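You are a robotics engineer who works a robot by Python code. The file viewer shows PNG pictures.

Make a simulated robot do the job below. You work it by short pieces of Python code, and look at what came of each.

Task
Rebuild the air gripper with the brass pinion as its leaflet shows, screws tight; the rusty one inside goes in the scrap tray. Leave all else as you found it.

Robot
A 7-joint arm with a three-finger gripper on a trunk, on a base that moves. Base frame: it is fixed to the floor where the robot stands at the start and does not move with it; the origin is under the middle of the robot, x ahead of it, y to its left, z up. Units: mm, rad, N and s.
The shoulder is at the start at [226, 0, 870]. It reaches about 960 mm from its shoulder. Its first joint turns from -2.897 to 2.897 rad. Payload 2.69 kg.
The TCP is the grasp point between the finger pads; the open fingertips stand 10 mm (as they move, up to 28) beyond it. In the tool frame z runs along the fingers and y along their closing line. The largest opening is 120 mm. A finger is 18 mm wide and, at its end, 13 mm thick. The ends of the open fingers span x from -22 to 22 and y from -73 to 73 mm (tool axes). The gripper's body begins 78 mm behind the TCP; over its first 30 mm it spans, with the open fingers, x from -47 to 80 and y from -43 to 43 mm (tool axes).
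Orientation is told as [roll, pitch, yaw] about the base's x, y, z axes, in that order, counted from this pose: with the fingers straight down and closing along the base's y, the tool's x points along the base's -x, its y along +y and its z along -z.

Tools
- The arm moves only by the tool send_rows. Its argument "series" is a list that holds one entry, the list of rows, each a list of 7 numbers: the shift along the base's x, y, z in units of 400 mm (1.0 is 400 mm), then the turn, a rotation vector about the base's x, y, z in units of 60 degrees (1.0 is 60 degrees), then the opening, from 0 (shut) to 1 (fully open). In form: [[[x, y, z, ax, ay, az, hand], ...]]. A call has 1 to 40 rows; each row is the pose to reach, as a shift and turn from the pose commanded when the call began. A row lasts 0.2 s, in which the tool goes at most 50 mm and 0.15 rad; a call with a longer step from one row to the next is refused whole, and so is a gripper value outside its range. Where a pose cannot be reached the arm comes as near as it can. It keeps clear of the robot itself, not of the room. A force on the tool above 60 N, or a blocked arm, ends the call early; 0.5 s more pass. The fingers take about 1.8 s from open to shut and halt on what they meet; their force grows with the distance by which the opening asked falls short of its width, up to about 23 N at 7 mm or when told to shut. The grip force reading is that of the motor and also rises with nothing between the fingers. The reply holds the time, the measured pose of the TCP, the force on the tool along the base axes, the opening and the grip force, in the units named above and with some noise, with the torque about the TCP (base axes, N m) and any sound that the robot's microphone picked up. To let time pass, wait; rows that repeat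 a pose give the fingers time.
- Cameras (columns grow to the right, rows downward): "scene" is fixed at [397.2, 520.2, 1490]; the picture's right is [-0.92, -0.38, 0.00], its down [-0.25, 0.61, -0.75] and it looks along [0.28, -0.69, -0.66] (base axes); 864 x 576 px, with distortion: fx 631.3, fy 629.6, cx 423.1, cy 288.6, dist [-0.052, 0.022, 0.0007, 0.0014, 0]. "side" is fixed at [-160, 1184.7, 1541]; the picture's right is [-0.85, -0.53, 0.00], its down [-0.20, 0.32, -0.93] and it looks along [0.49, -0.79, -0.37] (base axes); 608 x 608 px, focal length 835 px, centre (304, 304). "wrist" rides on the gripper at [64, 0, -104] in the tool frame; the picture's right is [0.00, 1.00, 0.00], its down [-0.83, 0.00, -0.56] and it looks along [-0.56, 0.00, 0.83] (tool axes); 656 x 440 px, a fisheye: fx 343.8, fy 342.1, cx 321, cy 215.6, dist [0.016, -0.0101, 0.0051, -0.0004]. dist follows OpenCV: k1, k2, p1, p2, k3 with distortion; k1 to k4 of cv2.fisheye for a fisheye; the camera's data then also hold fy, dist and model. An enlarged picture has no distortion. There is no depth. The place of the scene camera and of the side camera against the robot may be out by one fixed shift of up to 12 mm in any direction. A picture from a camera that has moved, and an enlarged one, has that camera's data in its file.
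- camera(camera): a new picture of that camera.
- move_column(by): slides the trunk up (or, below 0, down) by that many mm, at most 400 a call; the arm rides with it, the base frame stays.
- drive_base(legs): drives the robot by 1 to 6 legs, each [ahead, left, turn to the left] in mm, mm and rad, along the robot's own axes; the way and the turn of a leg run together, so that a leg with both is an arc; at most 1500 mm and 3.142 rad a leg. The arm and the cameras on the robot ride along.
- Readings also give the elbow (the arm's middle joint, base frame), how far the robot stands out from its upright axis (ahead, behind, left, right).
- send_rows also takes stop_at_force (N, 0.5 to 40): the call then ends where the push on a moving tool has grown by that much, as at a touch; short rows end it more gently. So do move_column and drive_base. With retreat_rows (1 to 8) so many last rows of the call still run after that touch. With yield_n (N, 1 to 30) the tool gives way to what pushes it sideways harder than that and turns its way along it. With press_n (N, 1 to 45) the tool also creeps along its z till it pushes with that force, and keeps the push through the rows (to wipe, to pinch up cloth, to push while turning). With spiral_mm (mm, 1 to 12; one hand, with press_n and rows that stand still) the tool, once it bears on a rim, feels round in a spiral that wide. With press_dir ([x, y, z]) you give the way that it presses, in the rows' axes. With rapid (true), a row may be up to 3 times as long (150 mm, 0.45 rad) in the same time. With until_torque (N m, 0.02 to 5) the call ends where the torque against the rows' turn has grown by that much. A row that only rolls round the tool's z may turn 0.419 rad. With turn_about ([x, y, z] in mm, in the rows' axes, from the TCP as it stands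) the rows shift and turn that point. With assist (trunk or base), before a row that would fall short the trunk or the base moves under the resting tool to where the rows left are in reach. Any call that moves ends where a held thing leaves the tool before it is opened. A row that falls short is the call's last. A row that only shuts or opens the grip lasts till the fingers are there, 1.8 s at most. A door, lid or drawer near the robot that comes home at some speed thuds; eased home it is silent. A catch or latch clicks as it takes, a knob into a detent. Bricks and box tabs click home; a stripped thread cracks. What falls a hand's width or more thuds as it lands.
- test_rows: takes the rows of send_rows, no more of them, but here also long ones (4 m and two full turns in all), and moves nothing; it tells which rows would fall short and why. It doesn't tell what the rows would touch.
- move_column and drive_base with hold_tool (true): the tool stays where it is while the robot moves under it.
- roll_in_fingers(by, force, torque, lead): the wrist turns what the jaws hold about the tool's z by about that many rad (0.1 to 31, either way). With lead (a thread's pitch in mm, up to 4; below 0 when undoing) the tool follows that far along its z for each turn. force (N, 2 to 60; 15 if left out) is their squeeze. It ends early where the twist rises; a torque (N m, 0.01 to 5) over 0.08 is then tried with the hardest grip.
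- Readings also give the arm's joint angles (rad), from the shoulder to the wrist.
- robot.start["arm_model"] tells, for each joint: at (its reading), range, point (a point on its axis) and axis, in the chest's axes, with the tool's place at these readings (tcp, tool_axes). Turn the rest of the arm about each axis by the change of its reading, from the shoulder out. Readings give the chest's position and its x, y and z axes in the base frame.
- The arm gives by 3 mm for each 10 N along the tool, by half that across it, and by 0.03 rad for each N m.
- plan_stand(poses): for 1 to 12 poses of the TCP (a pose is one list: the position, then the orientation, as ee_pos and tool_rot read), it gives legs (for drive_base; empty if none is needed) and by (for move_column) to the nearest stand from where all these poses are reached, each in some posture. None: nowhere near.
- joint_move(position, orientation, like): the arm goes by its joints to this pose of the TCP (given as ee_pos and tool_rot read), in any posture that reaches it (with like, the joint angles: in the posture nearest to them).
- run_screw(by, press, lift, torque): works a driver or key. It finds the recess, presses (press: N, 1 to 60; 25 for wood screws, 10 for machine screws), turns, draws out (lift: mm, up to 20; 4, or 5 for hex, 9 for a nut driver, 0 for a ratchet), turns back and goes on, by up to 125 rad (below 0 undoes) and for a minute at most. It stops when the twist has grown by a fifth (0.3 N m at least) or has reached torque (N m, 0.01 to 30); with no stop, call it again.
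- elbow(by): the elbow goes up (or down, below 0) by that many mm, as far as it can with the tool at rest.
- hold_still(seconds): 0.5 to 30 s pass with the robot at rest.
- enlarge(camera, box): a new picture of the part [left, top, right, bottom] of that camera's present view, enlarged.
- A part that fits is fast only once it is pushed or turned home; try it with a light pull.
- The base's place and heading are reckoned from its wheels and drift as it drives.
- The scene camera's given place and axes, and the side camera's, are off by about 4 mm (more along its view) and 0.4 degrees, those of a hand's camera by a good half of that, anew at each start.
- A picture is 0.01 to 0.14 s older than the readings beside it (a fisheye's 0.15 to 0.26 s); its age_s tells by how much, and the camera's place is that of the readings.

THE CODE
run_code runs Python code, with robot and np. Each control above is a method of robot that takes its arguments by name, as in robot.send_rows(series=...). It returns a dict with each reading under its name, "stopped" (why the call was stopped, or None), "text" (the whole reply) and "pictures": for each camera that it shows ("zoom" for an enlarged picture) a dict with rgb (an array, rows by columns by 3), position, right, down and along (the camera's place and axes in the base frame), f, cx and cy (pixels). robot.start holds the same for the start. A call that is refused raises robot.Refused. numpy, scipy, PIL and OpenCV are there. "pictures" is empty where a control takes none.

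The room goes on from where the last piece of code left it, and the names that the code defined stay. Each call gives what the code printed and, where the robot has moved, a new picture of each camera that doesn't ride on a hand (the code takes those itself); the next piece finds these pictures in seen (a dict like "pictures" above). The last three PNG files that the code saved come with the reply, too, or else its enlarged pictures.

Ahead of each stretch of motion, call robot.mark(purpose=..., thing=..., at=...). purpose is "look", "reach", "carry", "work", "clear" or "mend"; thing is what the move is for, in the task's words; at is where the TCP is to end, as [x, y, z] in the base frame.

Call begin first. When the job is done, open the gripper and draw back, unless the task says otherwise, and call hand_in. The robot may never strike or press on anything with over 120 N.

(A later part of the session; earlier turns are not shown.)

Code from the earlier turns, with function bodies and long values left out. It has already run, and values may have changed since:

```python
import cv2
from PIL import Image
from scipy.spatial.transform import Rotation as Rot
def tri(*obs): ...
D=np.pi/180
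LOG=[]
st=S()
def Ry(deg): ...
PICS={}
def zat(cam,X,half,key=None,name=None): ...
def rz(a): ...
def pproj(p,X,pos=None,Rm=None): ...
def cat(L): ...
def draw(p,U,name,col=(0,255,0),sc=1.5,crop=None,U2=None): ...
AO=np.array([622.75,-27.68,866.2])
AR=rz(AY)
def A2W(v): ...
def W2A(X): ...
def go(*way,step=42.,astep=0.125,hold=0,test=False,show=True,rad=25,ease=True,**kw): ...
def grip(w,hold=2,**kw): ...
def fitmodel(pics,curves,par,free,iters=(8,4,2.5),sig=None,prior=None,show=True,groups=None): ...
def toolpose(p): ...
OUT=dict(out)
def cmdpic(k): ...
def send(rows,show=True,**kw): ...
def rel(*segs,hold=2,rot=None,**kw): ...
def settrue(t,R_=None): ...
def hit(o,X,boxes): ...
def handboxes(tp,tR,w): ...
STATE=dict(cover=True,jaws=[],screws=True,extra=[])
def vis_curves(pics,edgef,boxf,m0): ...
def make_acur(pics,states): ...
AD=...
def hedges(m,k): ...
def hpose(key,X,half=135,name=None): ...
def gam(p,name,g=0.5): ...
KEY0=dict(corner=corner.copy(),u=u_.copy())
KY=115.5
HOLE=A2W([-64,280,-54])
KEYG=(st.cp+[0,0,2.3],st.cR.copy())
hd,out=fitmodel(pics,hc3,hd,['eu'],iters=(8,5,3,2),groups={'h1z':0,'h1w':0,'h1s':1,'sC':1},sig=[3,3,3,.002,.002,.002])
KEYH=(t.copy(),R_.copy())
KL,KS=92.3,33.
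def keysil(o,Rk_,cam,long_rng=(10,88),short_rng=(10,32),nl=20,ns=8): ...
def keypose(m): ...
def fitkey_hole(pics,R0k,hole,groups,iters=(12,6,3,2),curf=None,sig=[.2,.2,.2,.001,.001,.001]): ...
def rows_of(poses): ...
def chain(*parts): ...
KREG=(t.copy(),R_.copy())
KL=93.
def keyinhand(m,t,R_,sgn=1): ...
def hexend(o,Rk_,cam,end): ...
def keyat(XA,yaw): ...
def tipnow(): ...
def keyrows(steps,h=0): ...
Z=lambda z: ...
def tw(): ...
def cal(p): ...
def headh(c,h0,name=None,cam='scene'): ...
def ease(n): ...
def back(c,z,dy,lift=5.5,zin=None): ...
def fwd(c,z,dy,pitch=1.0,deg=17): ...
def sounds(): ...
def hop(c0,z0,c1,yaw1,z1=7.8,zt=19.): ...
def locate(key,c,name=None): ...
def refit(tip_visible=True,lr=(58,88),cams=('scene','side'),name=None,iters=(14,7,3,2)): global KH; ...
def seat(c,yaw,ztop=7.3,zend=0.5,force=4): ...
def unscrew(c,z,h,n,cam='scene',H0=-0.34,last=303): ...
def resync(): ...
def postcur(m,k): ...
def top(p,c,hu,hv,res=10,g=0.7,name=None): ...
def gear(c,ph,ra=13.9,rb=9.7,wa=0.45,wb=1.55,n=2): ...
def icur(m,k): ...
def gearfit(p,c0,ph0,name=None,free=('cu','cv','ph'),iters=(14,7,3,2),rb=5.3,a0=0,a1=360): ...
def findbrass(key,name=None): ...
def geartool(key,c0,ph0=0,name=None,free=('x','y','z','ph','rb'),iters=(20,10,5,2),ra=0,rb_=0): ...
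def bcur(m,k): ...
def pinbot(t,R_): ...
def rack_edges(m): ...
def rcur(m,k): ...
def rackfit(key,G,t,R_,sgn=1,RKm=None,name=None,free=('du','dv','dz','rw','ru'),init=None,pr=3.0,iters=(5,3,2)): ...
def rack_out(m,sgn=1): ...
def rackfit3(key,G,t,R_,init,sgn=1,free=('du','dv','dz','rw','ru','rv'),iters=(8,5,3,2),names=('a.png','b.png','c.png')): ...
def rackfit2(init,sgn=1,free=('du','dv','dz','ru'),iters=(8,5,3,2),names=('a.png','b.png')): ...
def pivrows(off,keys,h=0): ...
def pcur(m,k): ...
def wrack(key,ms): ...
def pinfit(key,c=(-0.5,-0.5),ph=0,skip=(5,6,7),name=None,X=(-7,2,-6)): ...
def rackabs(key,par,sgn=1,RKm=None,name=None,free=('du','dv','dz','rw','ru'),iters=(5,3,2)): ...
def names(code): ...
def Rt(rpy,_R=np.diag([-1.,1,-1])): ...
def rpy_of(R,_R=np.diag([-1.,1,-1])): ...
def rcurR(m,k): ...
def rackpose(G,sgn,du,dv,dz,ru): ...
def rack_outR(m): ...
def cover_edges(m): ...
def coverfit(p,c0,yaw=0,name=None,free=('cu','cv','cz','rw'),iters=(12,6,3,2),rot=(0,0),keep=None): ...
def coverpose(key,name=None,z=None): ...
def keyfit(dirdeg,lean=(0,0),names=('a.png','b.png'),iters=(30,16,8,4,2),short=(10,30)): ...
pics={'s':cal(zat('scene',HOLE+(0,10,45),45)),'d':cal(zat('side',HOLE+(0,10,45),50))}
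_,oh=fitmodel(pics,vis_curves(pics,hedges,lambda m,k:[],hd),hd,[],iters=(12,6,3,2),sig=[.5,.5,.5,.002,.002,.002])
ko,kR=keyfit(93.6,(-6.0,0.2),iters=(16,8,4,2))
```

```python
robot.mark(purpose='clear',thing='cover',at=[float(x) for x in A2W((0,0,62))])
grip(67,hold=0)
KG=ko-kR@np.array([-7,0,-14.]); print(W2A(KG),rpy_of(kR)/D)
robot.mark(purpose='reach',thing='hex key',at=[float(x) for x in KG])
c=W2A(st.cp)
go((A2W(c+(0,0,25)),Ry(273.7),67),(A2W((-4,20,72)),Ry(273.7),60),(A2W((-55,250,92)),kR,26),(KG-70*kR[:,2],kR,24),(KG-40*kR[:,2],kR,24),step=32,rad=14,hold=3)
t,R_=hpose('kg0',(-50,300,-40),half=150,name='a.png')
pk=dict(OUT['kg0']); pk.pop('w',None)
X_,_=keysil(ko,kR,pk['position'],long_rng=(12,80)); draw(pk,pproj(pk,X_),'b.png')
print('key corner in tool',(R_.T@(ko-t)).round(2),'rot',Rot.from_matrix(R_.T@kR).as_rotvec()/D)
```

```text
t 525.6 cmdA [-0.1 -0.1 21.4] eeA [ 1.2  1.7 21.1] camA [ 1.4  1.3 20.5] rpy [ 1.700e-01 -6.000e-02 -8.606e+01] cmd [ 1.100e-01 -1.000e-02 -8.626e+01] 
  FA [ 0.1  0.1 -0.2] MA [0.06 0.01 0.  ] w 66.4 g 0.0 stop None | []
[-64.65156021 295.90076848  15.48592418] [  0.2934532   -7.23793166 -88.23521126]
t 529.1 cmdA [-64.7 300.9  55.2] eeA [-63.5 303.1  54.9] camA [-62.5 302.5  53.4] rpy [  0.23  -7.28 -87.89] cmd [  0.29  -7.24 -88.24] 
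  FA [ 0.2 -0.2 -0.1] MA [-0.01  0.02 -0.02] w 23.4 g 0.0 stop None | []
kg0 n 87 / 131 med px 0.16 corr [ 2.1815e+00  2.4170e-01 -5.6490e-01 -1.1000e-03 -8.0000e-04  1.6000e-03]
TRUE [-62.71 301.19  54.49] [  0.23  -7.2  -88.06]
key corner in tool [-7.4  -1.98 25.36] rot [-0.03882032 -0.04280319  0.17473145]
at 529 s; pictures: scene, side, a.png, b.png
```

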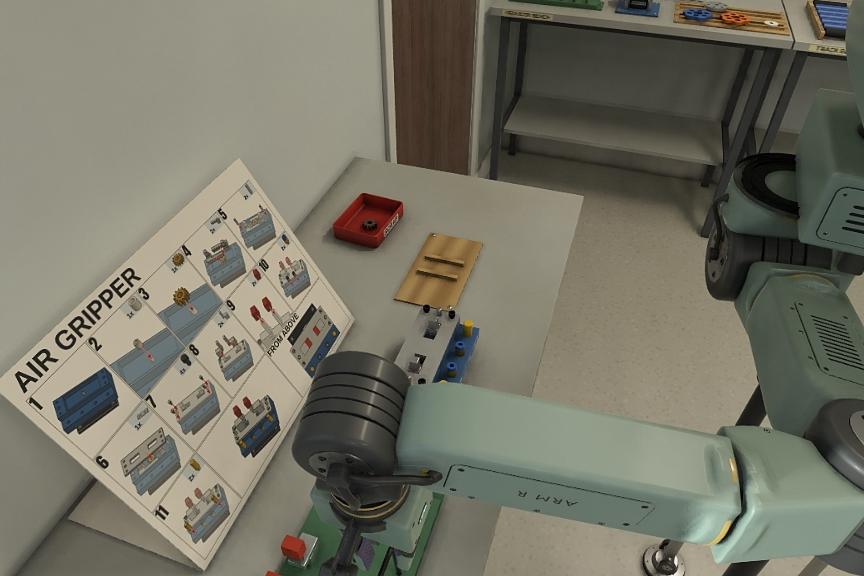

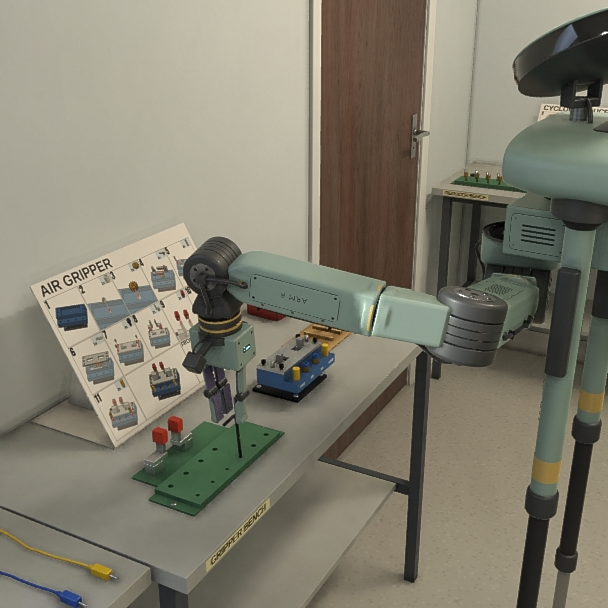

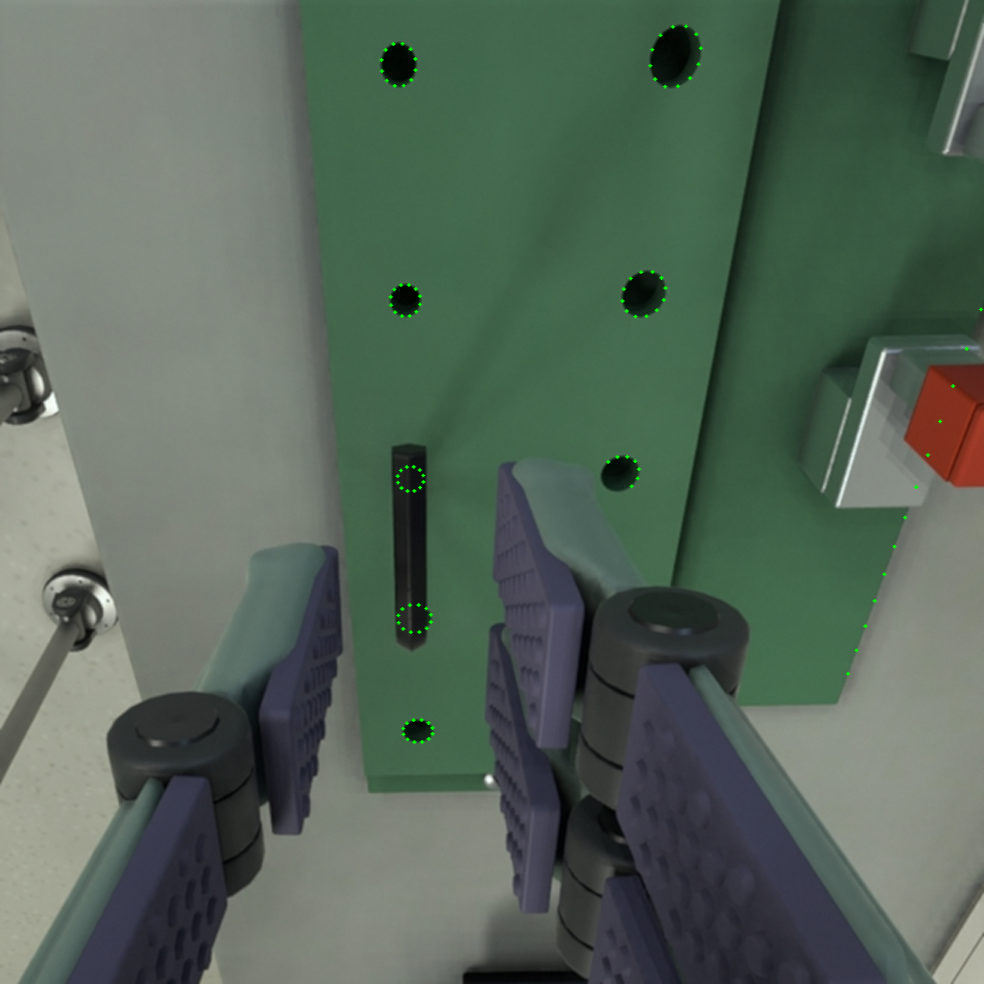

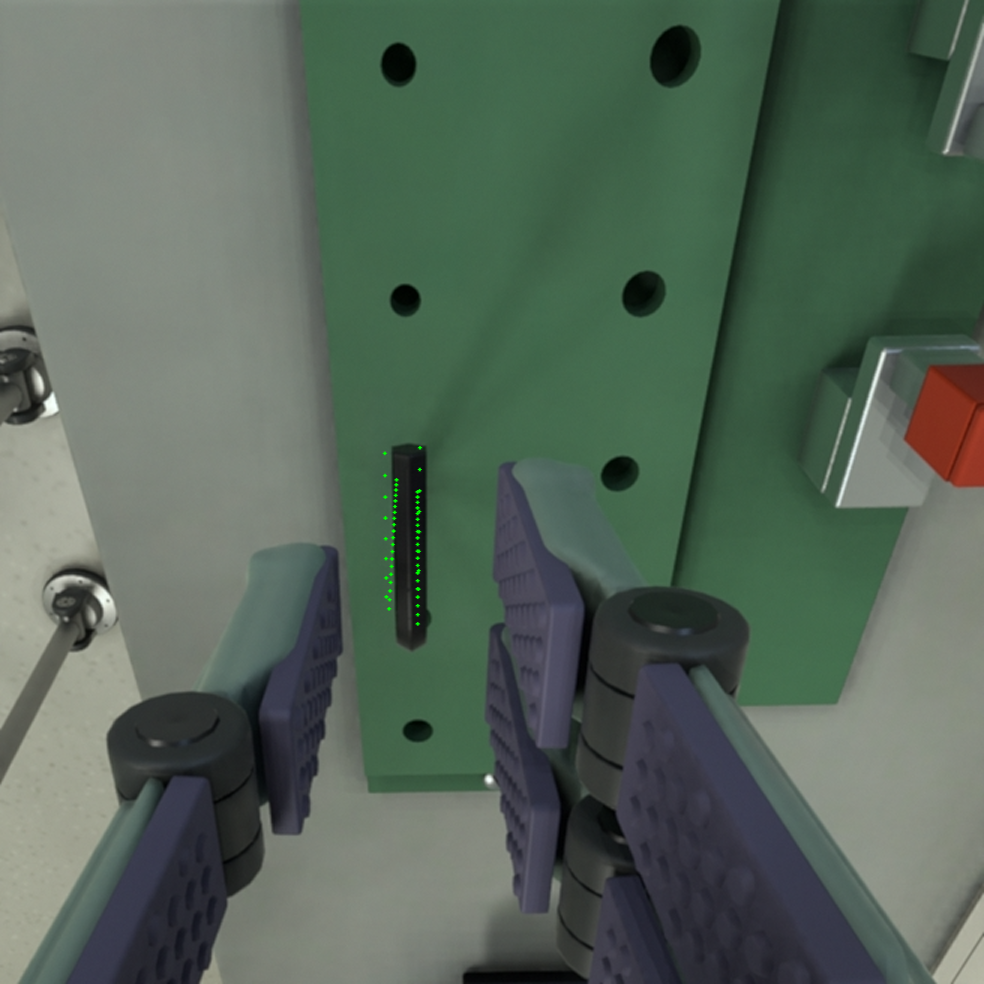

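```python
settrue(t,R_)
pics={'w':pk,'d':cal(PICS['z']) if False else cal(zat('side',HOLE+(0,10,45),50))}
curf=lambda m,k:(keysil(*keypose(m),pics[k]['position'],long_rng=(12,80),nl=0,short_rng=(6,30),ns=12) if k=='w' else keysil(*keypose(m),pics[k]['position'],long_rng=(30,80),ns=0))
kR0=Rot.from_rotvec(AR@np.array([0,0.4*D,0])).as_matrix()@kR
ko2,kR2,out=fitkey_hole(pics,kR0,HOLE,{'w':-1,'d':-1},iters=(6,4,2),curf=curf)
draw(out['w'],out['w']['U'],'a.png')
kt=R_.T@(ko2-t); print('key corner in tool',kt.round(2),'rot',Rot.from_matrix(R_.T@kR2).as_rotvec()/D)
if abs(kt[1]+0.7)<1.2:
    d=AR.T@(R_@(kt-np.array([-7,0,-14.])))
    rel((d*0.7,10,18),(d,6,14),hold=1,stop_at_force=4)
    grip(0,hold=2)
    t,R_=hpose('kg1',(-50,300,-40),half=150,name='b.png')
    gam(zat('wrist',t+R_@np.array([8,0,20]),50),'c.png',0.6)
```

```text
w n 24 / 24 med px 0.19 corr 
d n 40 / 40 med px 0.27 corr 
{'kx': 540.931, 'ky': 247.625, 'kz': 812.24, 'ka': 0.022, 'kb': 0.009, 'kc': 0.017}
corner [-63.44 288.73  30.57] lean 5.996134390478933 dir 92.86163689387398 out of plane -0.5454140033659326
key corner in tool [-9.38 -0.47 25.29] rot [ 0.67528365  1.22228982 -0.91785076]
t 531.2 cmdA [-63.2 293.9  15.8] eeA [-64.2 294.2  17.2] camA [-64.3 295.8  14.3] rpy [  0.11  -7.28 -88.01] cmd [  0.23  -7.2  -88.06] 
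  FA [0.  0.1 1. ] MA [-0.01  0.   -0.02] w 14.4 g 0.1 stop None | []
t 532.4 cmdA [-63.2 293.9  15.8] eeA [-64.3 294.2  17.1] camA [-64.2 295.8  14.2] rpy [  0.11  -7.28 -88.01] cmd [  0.23  -7.2  -88.06] 
  FA [ 0.2  0.  -0.2] MA [0.02 0.01 0.  ] w 4.9 g 21.7 stop None | []
kg1 n 63 / 109 med px 0.09 corr [-1.051e-01 -1.859e-01  6.441e-01  1.000e-04 -2.900e-03  1.200e-03]
TRUE [-63.64 293.77  16.44] [ 3.000e-02 -7.270e+00 -8.811e+01]
at 532 s; pictures: scene, side, a.png, b.png, c.png
```

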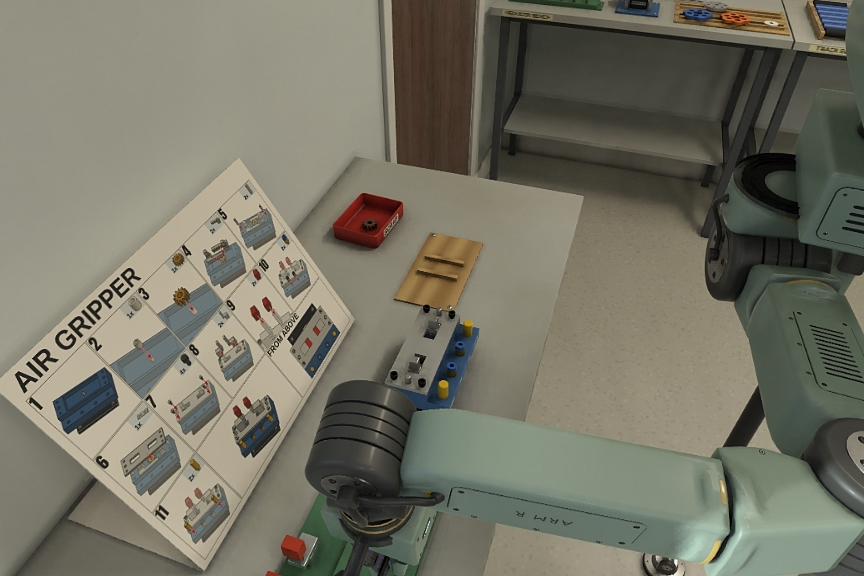

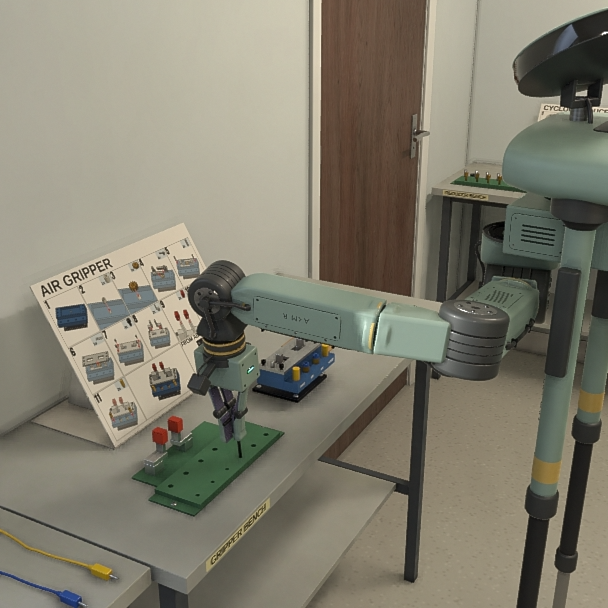

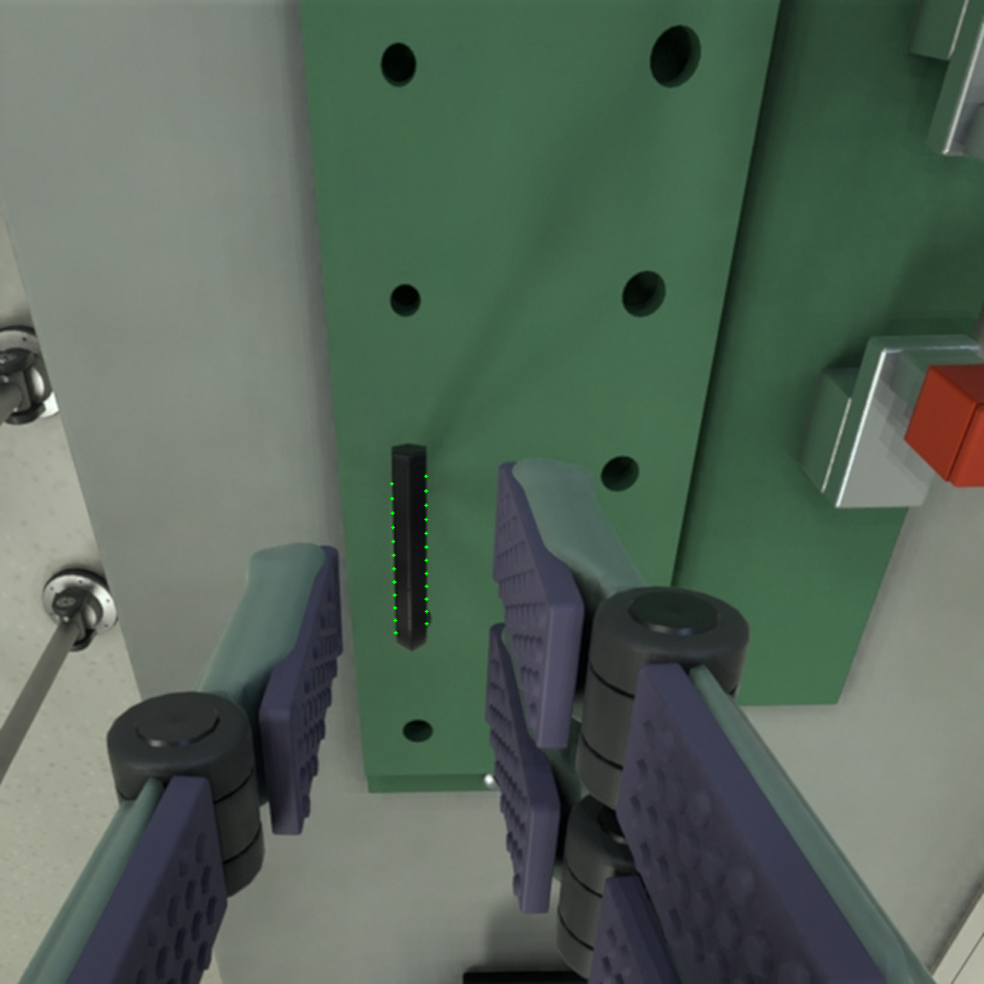

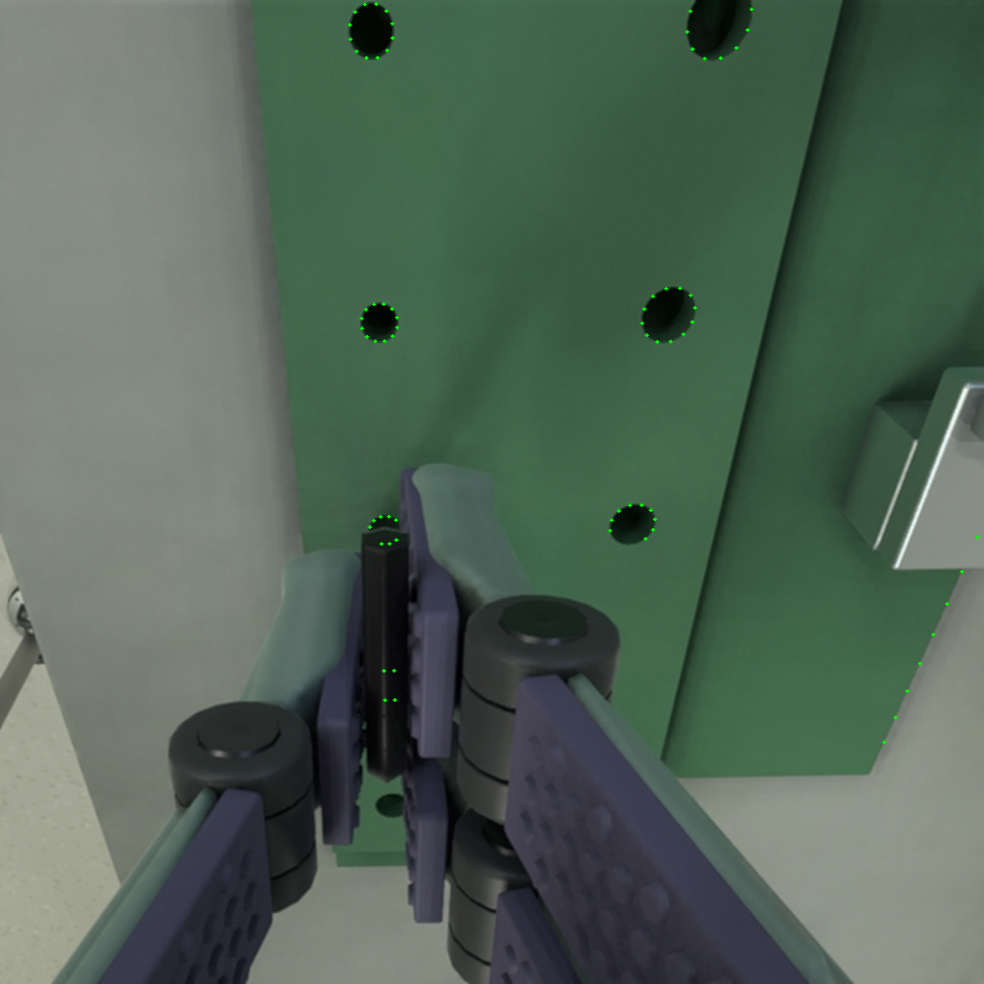

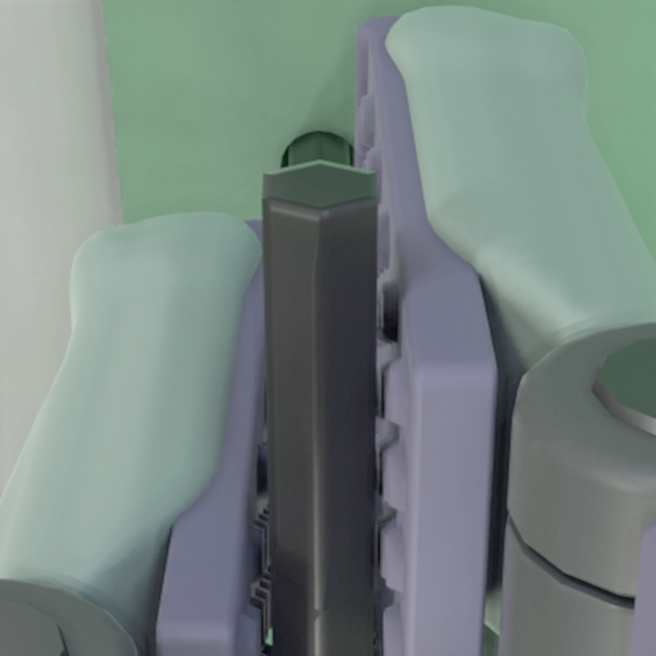

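```python
settrue(t,R_)
KH=dict(kx=-7.0,ky=0.0,kz=-13.6,ka=0.02,kb=0.0); KSGN=1
SC=[(19,66),(-19,66),(-19,-66),(19,-66)]
def hexfit(p,c,z,show=False):
    """hex phase (deg in A, of a corner) and centre of a screw head's socket"""
    im=top(p,(c[0],c[1],z),7,7,res=20,g=0.45).astype(float).mean(2)
    gy,gx=np.gradient(cv2.GaussianBlur(im,(0,0),1.5)); best=None
    return im
ims=[];SP={}
for c in SC:
    p=cal(zat('scene',A2W([c[0],c[1],8]),12)); SP[c]=p
    ims.append(top(p,(c[0],c[1],9.8),7,7,res=20,g=0.45))
    print(c,headh(c,3.7))
ims2=[top(OUT['cv3'],(c[0],c[1],9.8),7,7,res=20,g=0.45) for c in SC]
Image.fromarray(np.vstack([np.hstack(ims),np.hstack(ims2)])).save('a.png')
```

```text
(19, 66) (np.float64(3.63), np.float64(-0.07))
(-19, 66) (np.float64(3.65), np.float64(-0.05))
(-19, -66) (np.float64(3.79), np.float64(-0.06))
(19, -66) (np.float64(3.74), np.float64(-0.08))
at 532 s; pictures: a.png
```

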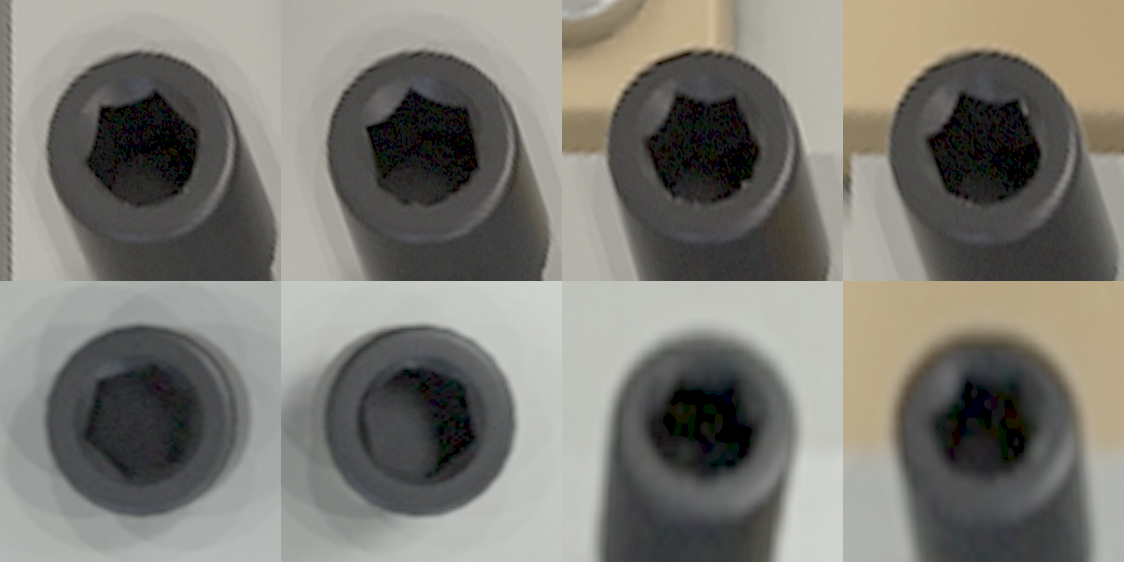

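```python
YAW={(19,66):19.6,(-19,66):42.9,(-19,-66):0.3,(19,-66):56.6}
c=(19,66); P1,Q1=keyat((19,66,13.0),259.6)
robot.mark(purpose='carry',thing='hex key',at=[float(x) for x in P1])
zt=st.cR[:,2].copy()
Pa,Qa=keyat((-50,240,0),268); Pb,Qb=keyat((14,90,32),259.6)
poses=chain(([(st.cp-14*zt,st.cR,0)],dict(step=7,ease=False)),([(st.cp-45*zt,st.cR,0),(Pa,Qa,0),(Pb,Qb,0),(P1+(0,0,14),Q1,0),(P1,Q1,0)],dict(step=28,rad=12)))
rows=rows_of(poses); send(rows+[rows[-1]]*3); st.yaw=259.6
locate('s1a',c,'a.png'); refit(name='b.png')
```

```text
t 536.0 cmdA [20.6 72.5 92.3] eeA [20.5 74.  91.3] camA [20.7 74.1 90.6] rpy [   0.29   -1.32 -100.32] cmd [   0.     -1.15 -100.4 ] 
  FA [ 0.1  0.1 -0.4] MA [-0.01  0.04  0.  ] w 4.9 g 21.2 stop None | []
s1a n 66 / 71 med px 0.31 corr [-2.4590e-01  8.2480e-01 -2.8849e+00  7.1000e-03 -8.8000e-03  6.0000e-04]
TRUE [19.28 72.81 89.91] [  -0.11   -1.78 -100.55]
   tip [17.26 65.47 10.74] q7 -1.799
   key corner [ -6.57  -0.05 -15.55] angle 1.74 -0.41 tip [-3.74  0.62 77.41] moved [ 1.4   0.62 -1.98] tipA [18.22 66.73 12.67]
at 536 s; pictures: scene, side, a.png, b.png
```

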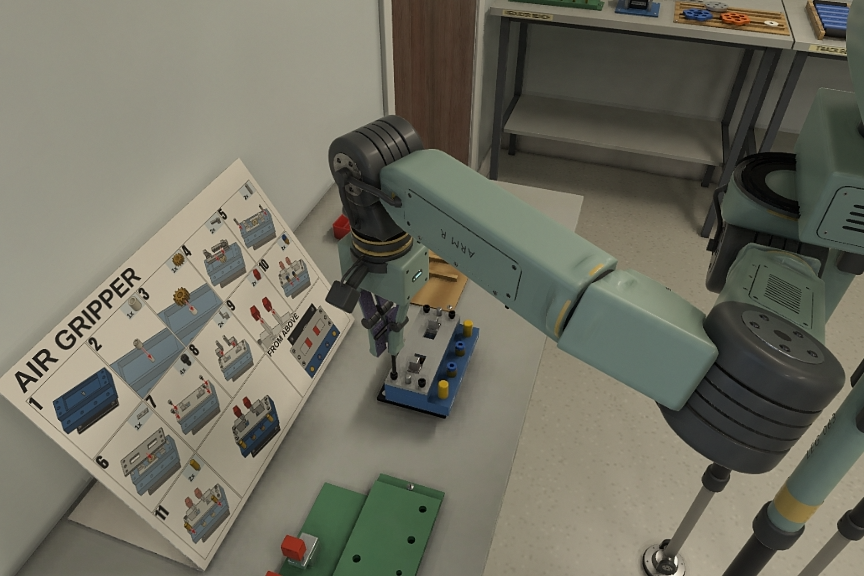

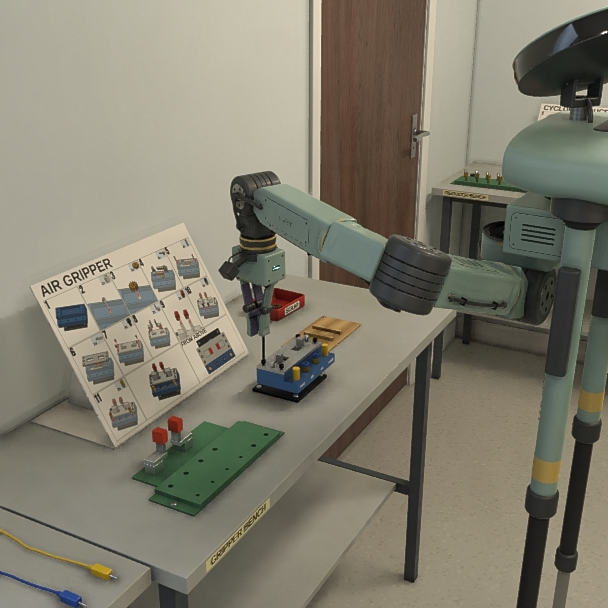

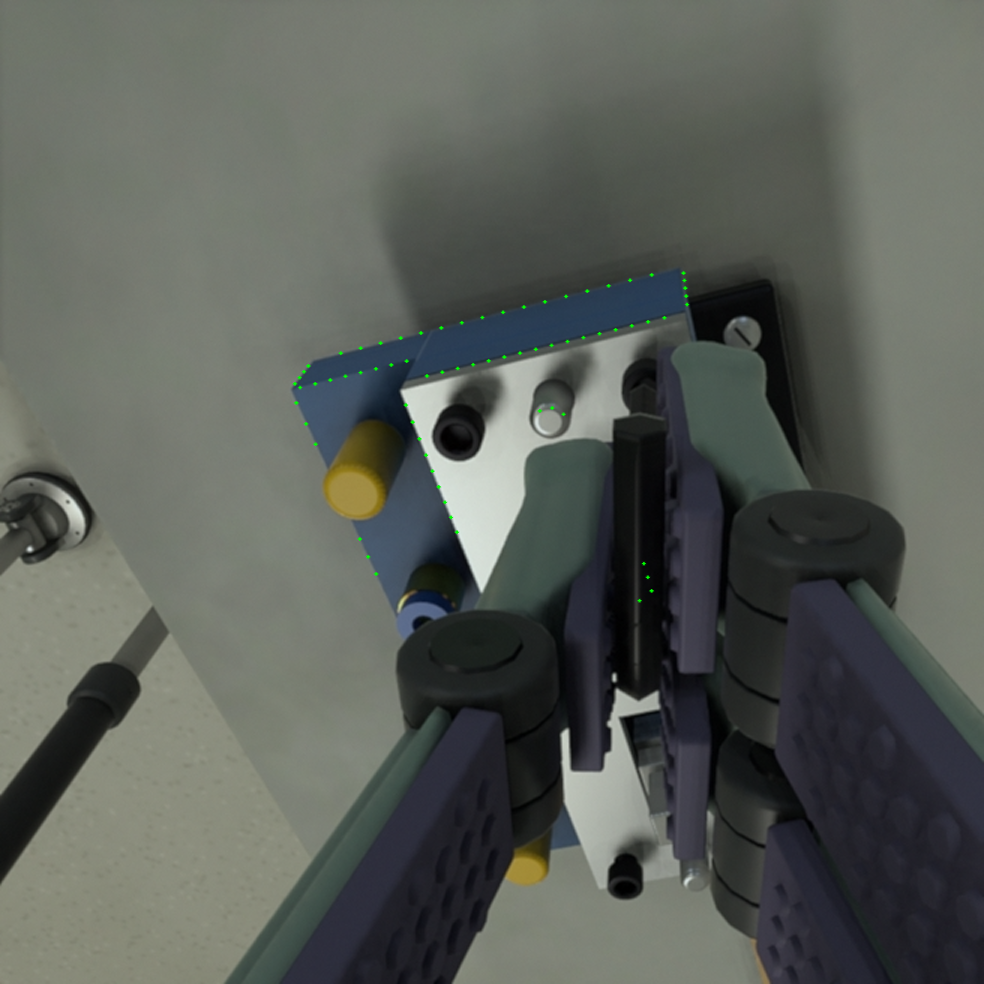

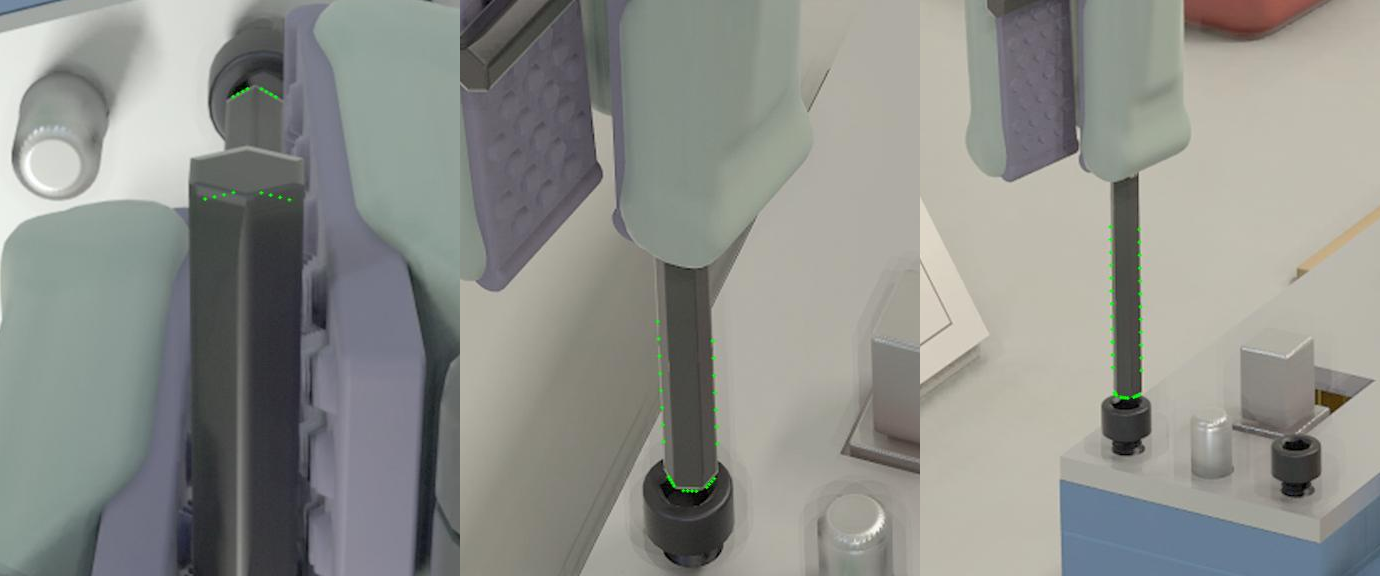

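```python
def apose2(key,X,half=150,name=None,sr=0.0007,iters=(14,7,3,2)):
    zat('wrist',A2W(X),half,key); pics={key:cmdpic(key)}
    _,out=fitmodel(pics,make_acur(pics,{key:STATE}),AD,[],iters=iters,sig=[2,2,2,sr,sr,sr])
    t,R_=toolpose(out[key]); print('TRUE',W2A(t).round(2),(rpy_of(R_)/D).round(2)); OUT.update(out)
    if name: draw(out[key],out[key]['U'],name)
    return t,R_
st.cp=A2W((19.6,72.6,91.8)); 
t,R_=apose2('s1a',(-12,42,0),140,'a.png',sr=0.0003)
settrue(t,R_)
KH=dict(kx=-5.8,ky=0.0,kz=-14.0,ka=0.02,kb=0.0)
refit(name='b.png',iters=(12,6,3,2))
```

```text
s1a n 66 / 71 med px 0.61 corr [-9.7680e-01 -5.3230e-01 -1.2579e+00  1.0000e-04 -1.0000e-04 -1.0000e-04]
TRUE [18.41 72.22 90.52] [   0.3    -1.29 -100.52]
   key corner [ -4.76  -0.43 -15.36] angle 0.74 -0.7 tip [-3.56  0.71 77.62] moved [ 0.38  0.71 -1.36] tipA [18.19 66.79 13.01]
at 536 s; pictures: a.png, b.png
```

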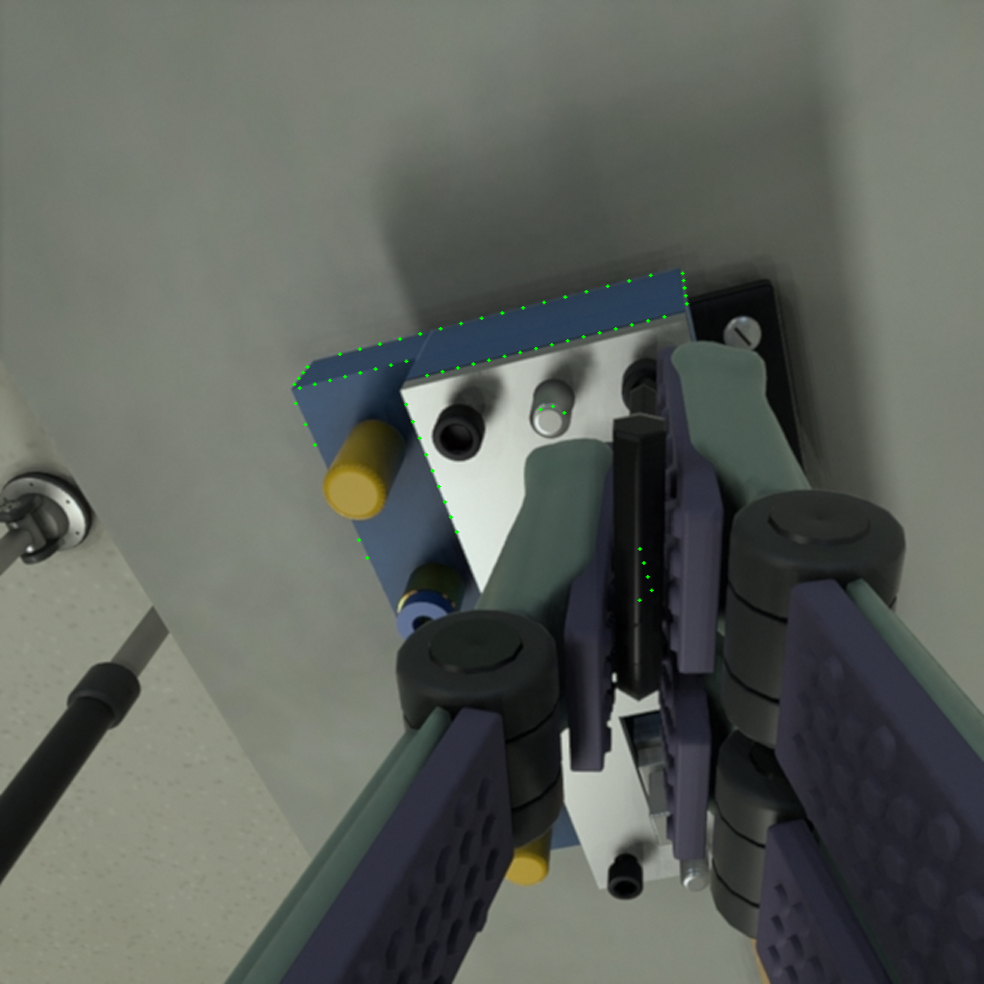

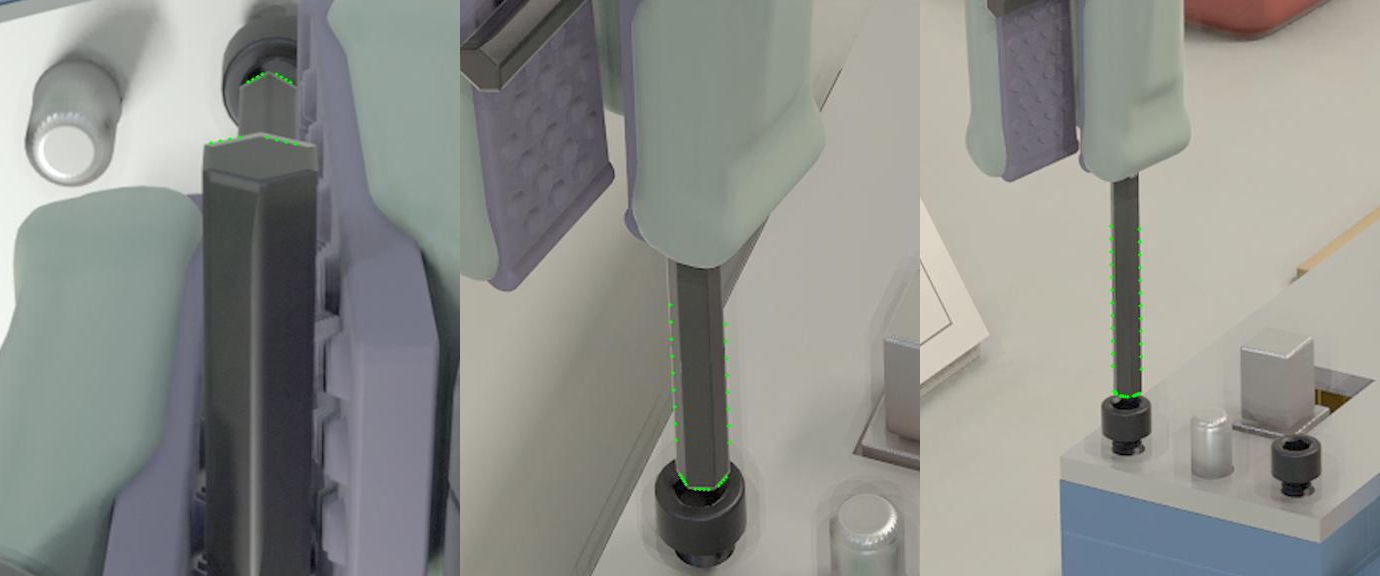

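```python
pics={'s':cal(zat('scene',A2W((-10,0,-10)),62)),'d':cal(zat('side',A2W((-10,0,-10)),55))}
for k in pics: pics[k].pop('w',None)
base=make_acur(pics,{k:STATE for k in pics})
def cur(m,k):
    X,T=base(m,k); Q=AR@Rot.from_rotvec([0,0,m['yaw']*D]).as_matrix()@AR.T
    return (X-AO)@Q.T+AO+AR@np.array([m['su_'],m['sv_'],m['sz_']]),T@Q.T
mm,o=fitmodel(pics,cur,dict(AD,yaw=0,su_=0,sv_=0,sz_=0),['yaw','su_','sv_','sz_'],groups={'s':-1,'d':-1},iters=(8,4,2))
draw(o['s'],o['s']['U'],'a.png',sc=1.3)
print(PICS['s1a'].get('age_s'),LOG[-1]['text'])
```

```text
s n 211 / 230 med px 0.27 corr 
d n 196 / 217 med px 0.19 corr 
{'yaw': -0.02, 'su_': 0.106, 'sv_': -0.126, 'sz_': -0.017}
0.221 time_s: 536.0
ee_pos: [638.6, 47.5, 957.5]
tool_rot: [0.005, -0.023, -1.751]
force: [0.0, 0.3, 0.5]
mean force: [0.12, 0.14, -0.41]
moment: [-0.01, 0.04, 0.0]
gripper_width: 4.9
grip_force: 21.2
joint angles: [-1.524, 1.89, 1.36, 1.878, 1.18, 1.655, -1.799]
elbow: [297.0, 164.7, 1146.2]
joints allow a turn about the tool's z of: [4.887, -0.524]
trunk travel left (down, up): [-603.0, 10.0]
robot x, y, heading: [19.9, -171.8, -0.004]
stands out: [665.0, 306.0, 410.0, 306.0]
chest position: [145.4, -171.4, 1025.2]
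chest axes: [[1.0, -0.003, 0.0], [0.003, 1.0, 0.0], [0.0, 0.0, 1.0]]
at 536 s; pictures: a.png
```

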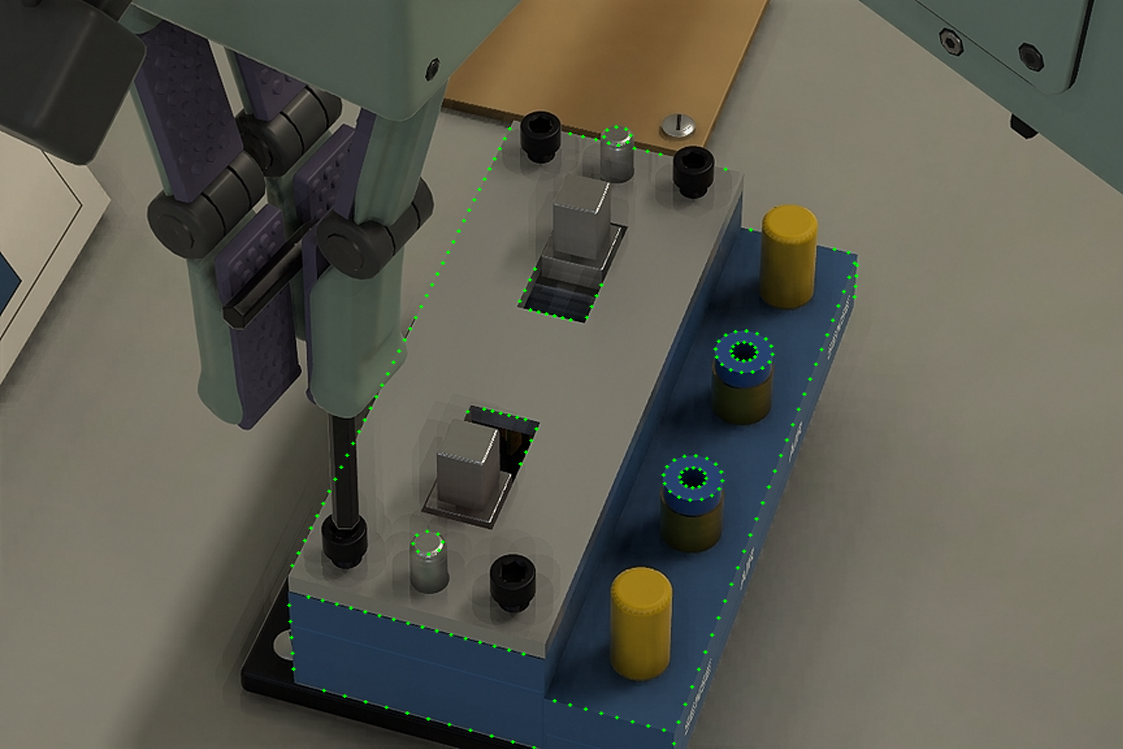

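```python
robot.mark(purpose='work',thing='cover screw 1',at=[float(x) for x in keyat((19,66,2.2),259.6)[0]])
c=(19,66)
seat(c,259.6,ztop=11.2,zend=4.3,force=3)
def keytip(z0,c,name=None,iters=(14,7,3,2),yaw=None):
    """absolute key pose from the fixed cameras: shift of the hand only"""
    o0,Rk0=keyinhand(KH,st.cp,st.cR,KSGN); o0=o0+A2W((c[0],c[1],z0))-(o0+KL*Rk0[:,2])
    tipw=o0+KL*Rk0[:,2]; pics={cam:cal(zat(cam,tipw+[0,0,45],40 if cam=='scene' else 45)) for cam in('scene','side')}
    t0=o0-st.cR@np.array([KH['kx'],KH['ky'],KH['kz']]); V={}
    def raw(m,k):
        o=o0+AR@np.array([m['u'],m['v'],m['z']]); camk=pics[k]['position']
        return cat([keysil(o,Rk0,camk,long_rng=(48,86),ns=0,nl=12),hexend(o,Rk0,camk,'short')])
    m0=dict(u=0,v=0,z=0)
    for k in pics: V[k]=~hit(pics[k]['position'],raw(m0,k)[0],handboxes(t0,st.cR,5.2))
    m,out=fitmodel(pics,lambda m,k:tuple(a_[V[k]] for a_ in raw(m,k)),m0,['u','v','z'],iters=iters,groups={k:-1 for k in pics},prior={'z':(0,2)},show=False)
    if name:
        ims=[]
        for k in out:
            q=dict(out[k]); q['rgb']=255*(np.asarray(q['rgb'])/255.)**0.5; draw(q,q['U'],'tmp.jpg',sc=1); im=np.asarray(Image.open('tmp.jpg')); H_,W_=im.shape[:2]; ims.append(im[H_//2-288:H_//2+288,W_//2-280:W_//2+280])
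        Image.fromarray(np.hstack(ims)).save(name)
    r_=np.array([c[0]+m['u'],c[1]+m['v'],z0+m['z']]); print('   tip by fixed cameras',r_.round(2)); return r_
print(tipnow()); tp=keytip(tipnow()[2]+0.7,c,'a.png'); print(headh(c,3.6,'b.png'))
```

```text
yaw 259.6 F_A [-0.5 -0.3  0.6] M at tip [ 0.   -0.06  0.  ] w 4.9 q7 -1.81 stopped in row 11: the force on the tool changed by as much as was asked; the commanded pose now lies on the row's line, as far along as the tool got
[20.23608406 68.02506714  7.3534386 ]
   tip by fixed cameras [19.2  65.73  5.81]
(np.float64(3.62), np.float64(-0.07))
at 539 s; pictures: scene, side, a.png, b.png
```

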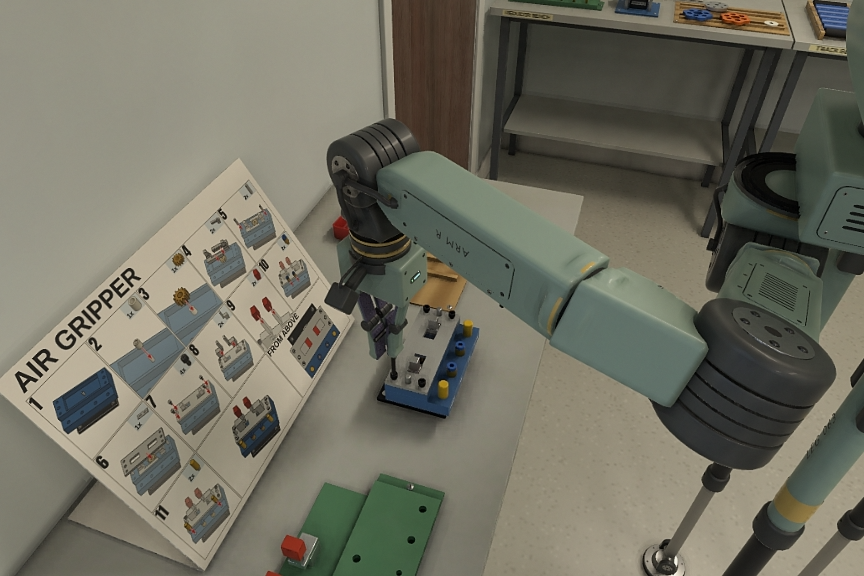

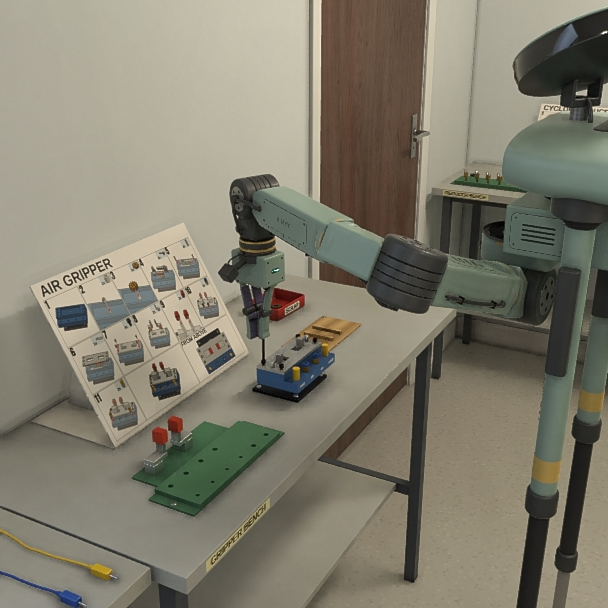

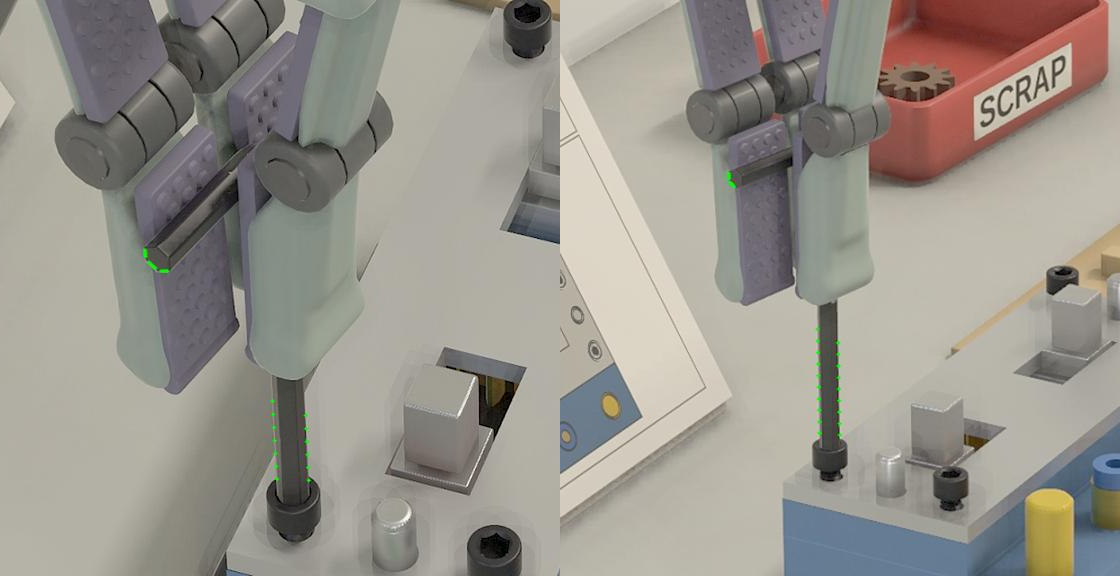

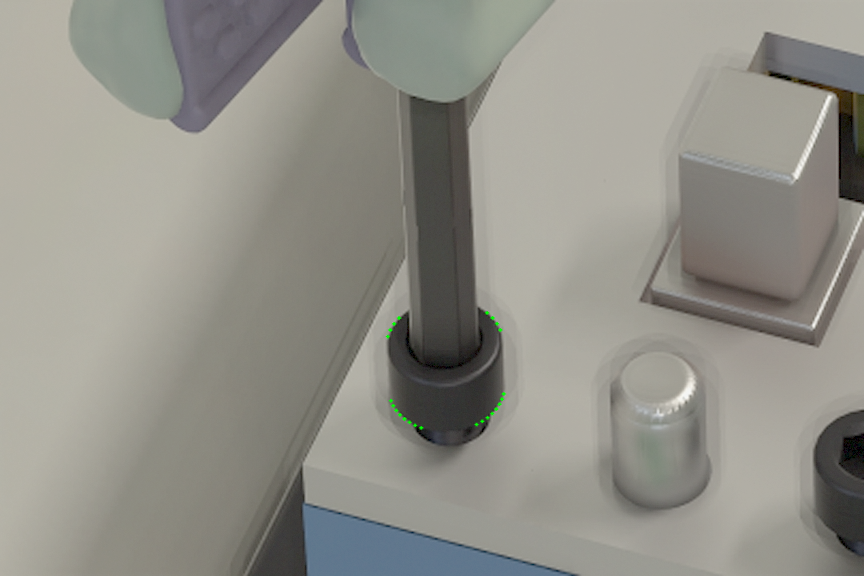

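```python
def settip(XA,yaw=None):
    if yaw is not None: st.yaw=yaw
    st.cp,st.cR=keyat(XA,st.yaw)
settip((19.05,65.95,5.8),259.6)
z=fwd(c,5.4,-262.6); print(z,sounds(),headh(c,2.9,'a.png'))
```

```text
yaw -3.0 F_A [ 0.3 -0.4  1.6] M at tip [0.03 0.01 0.  ] w 4.9 q7 2.709 
4.670555555555556 [] (np.float64(2.91), np.float64(-0.07))
at 543 s; pictures: scene, side, a.png
```

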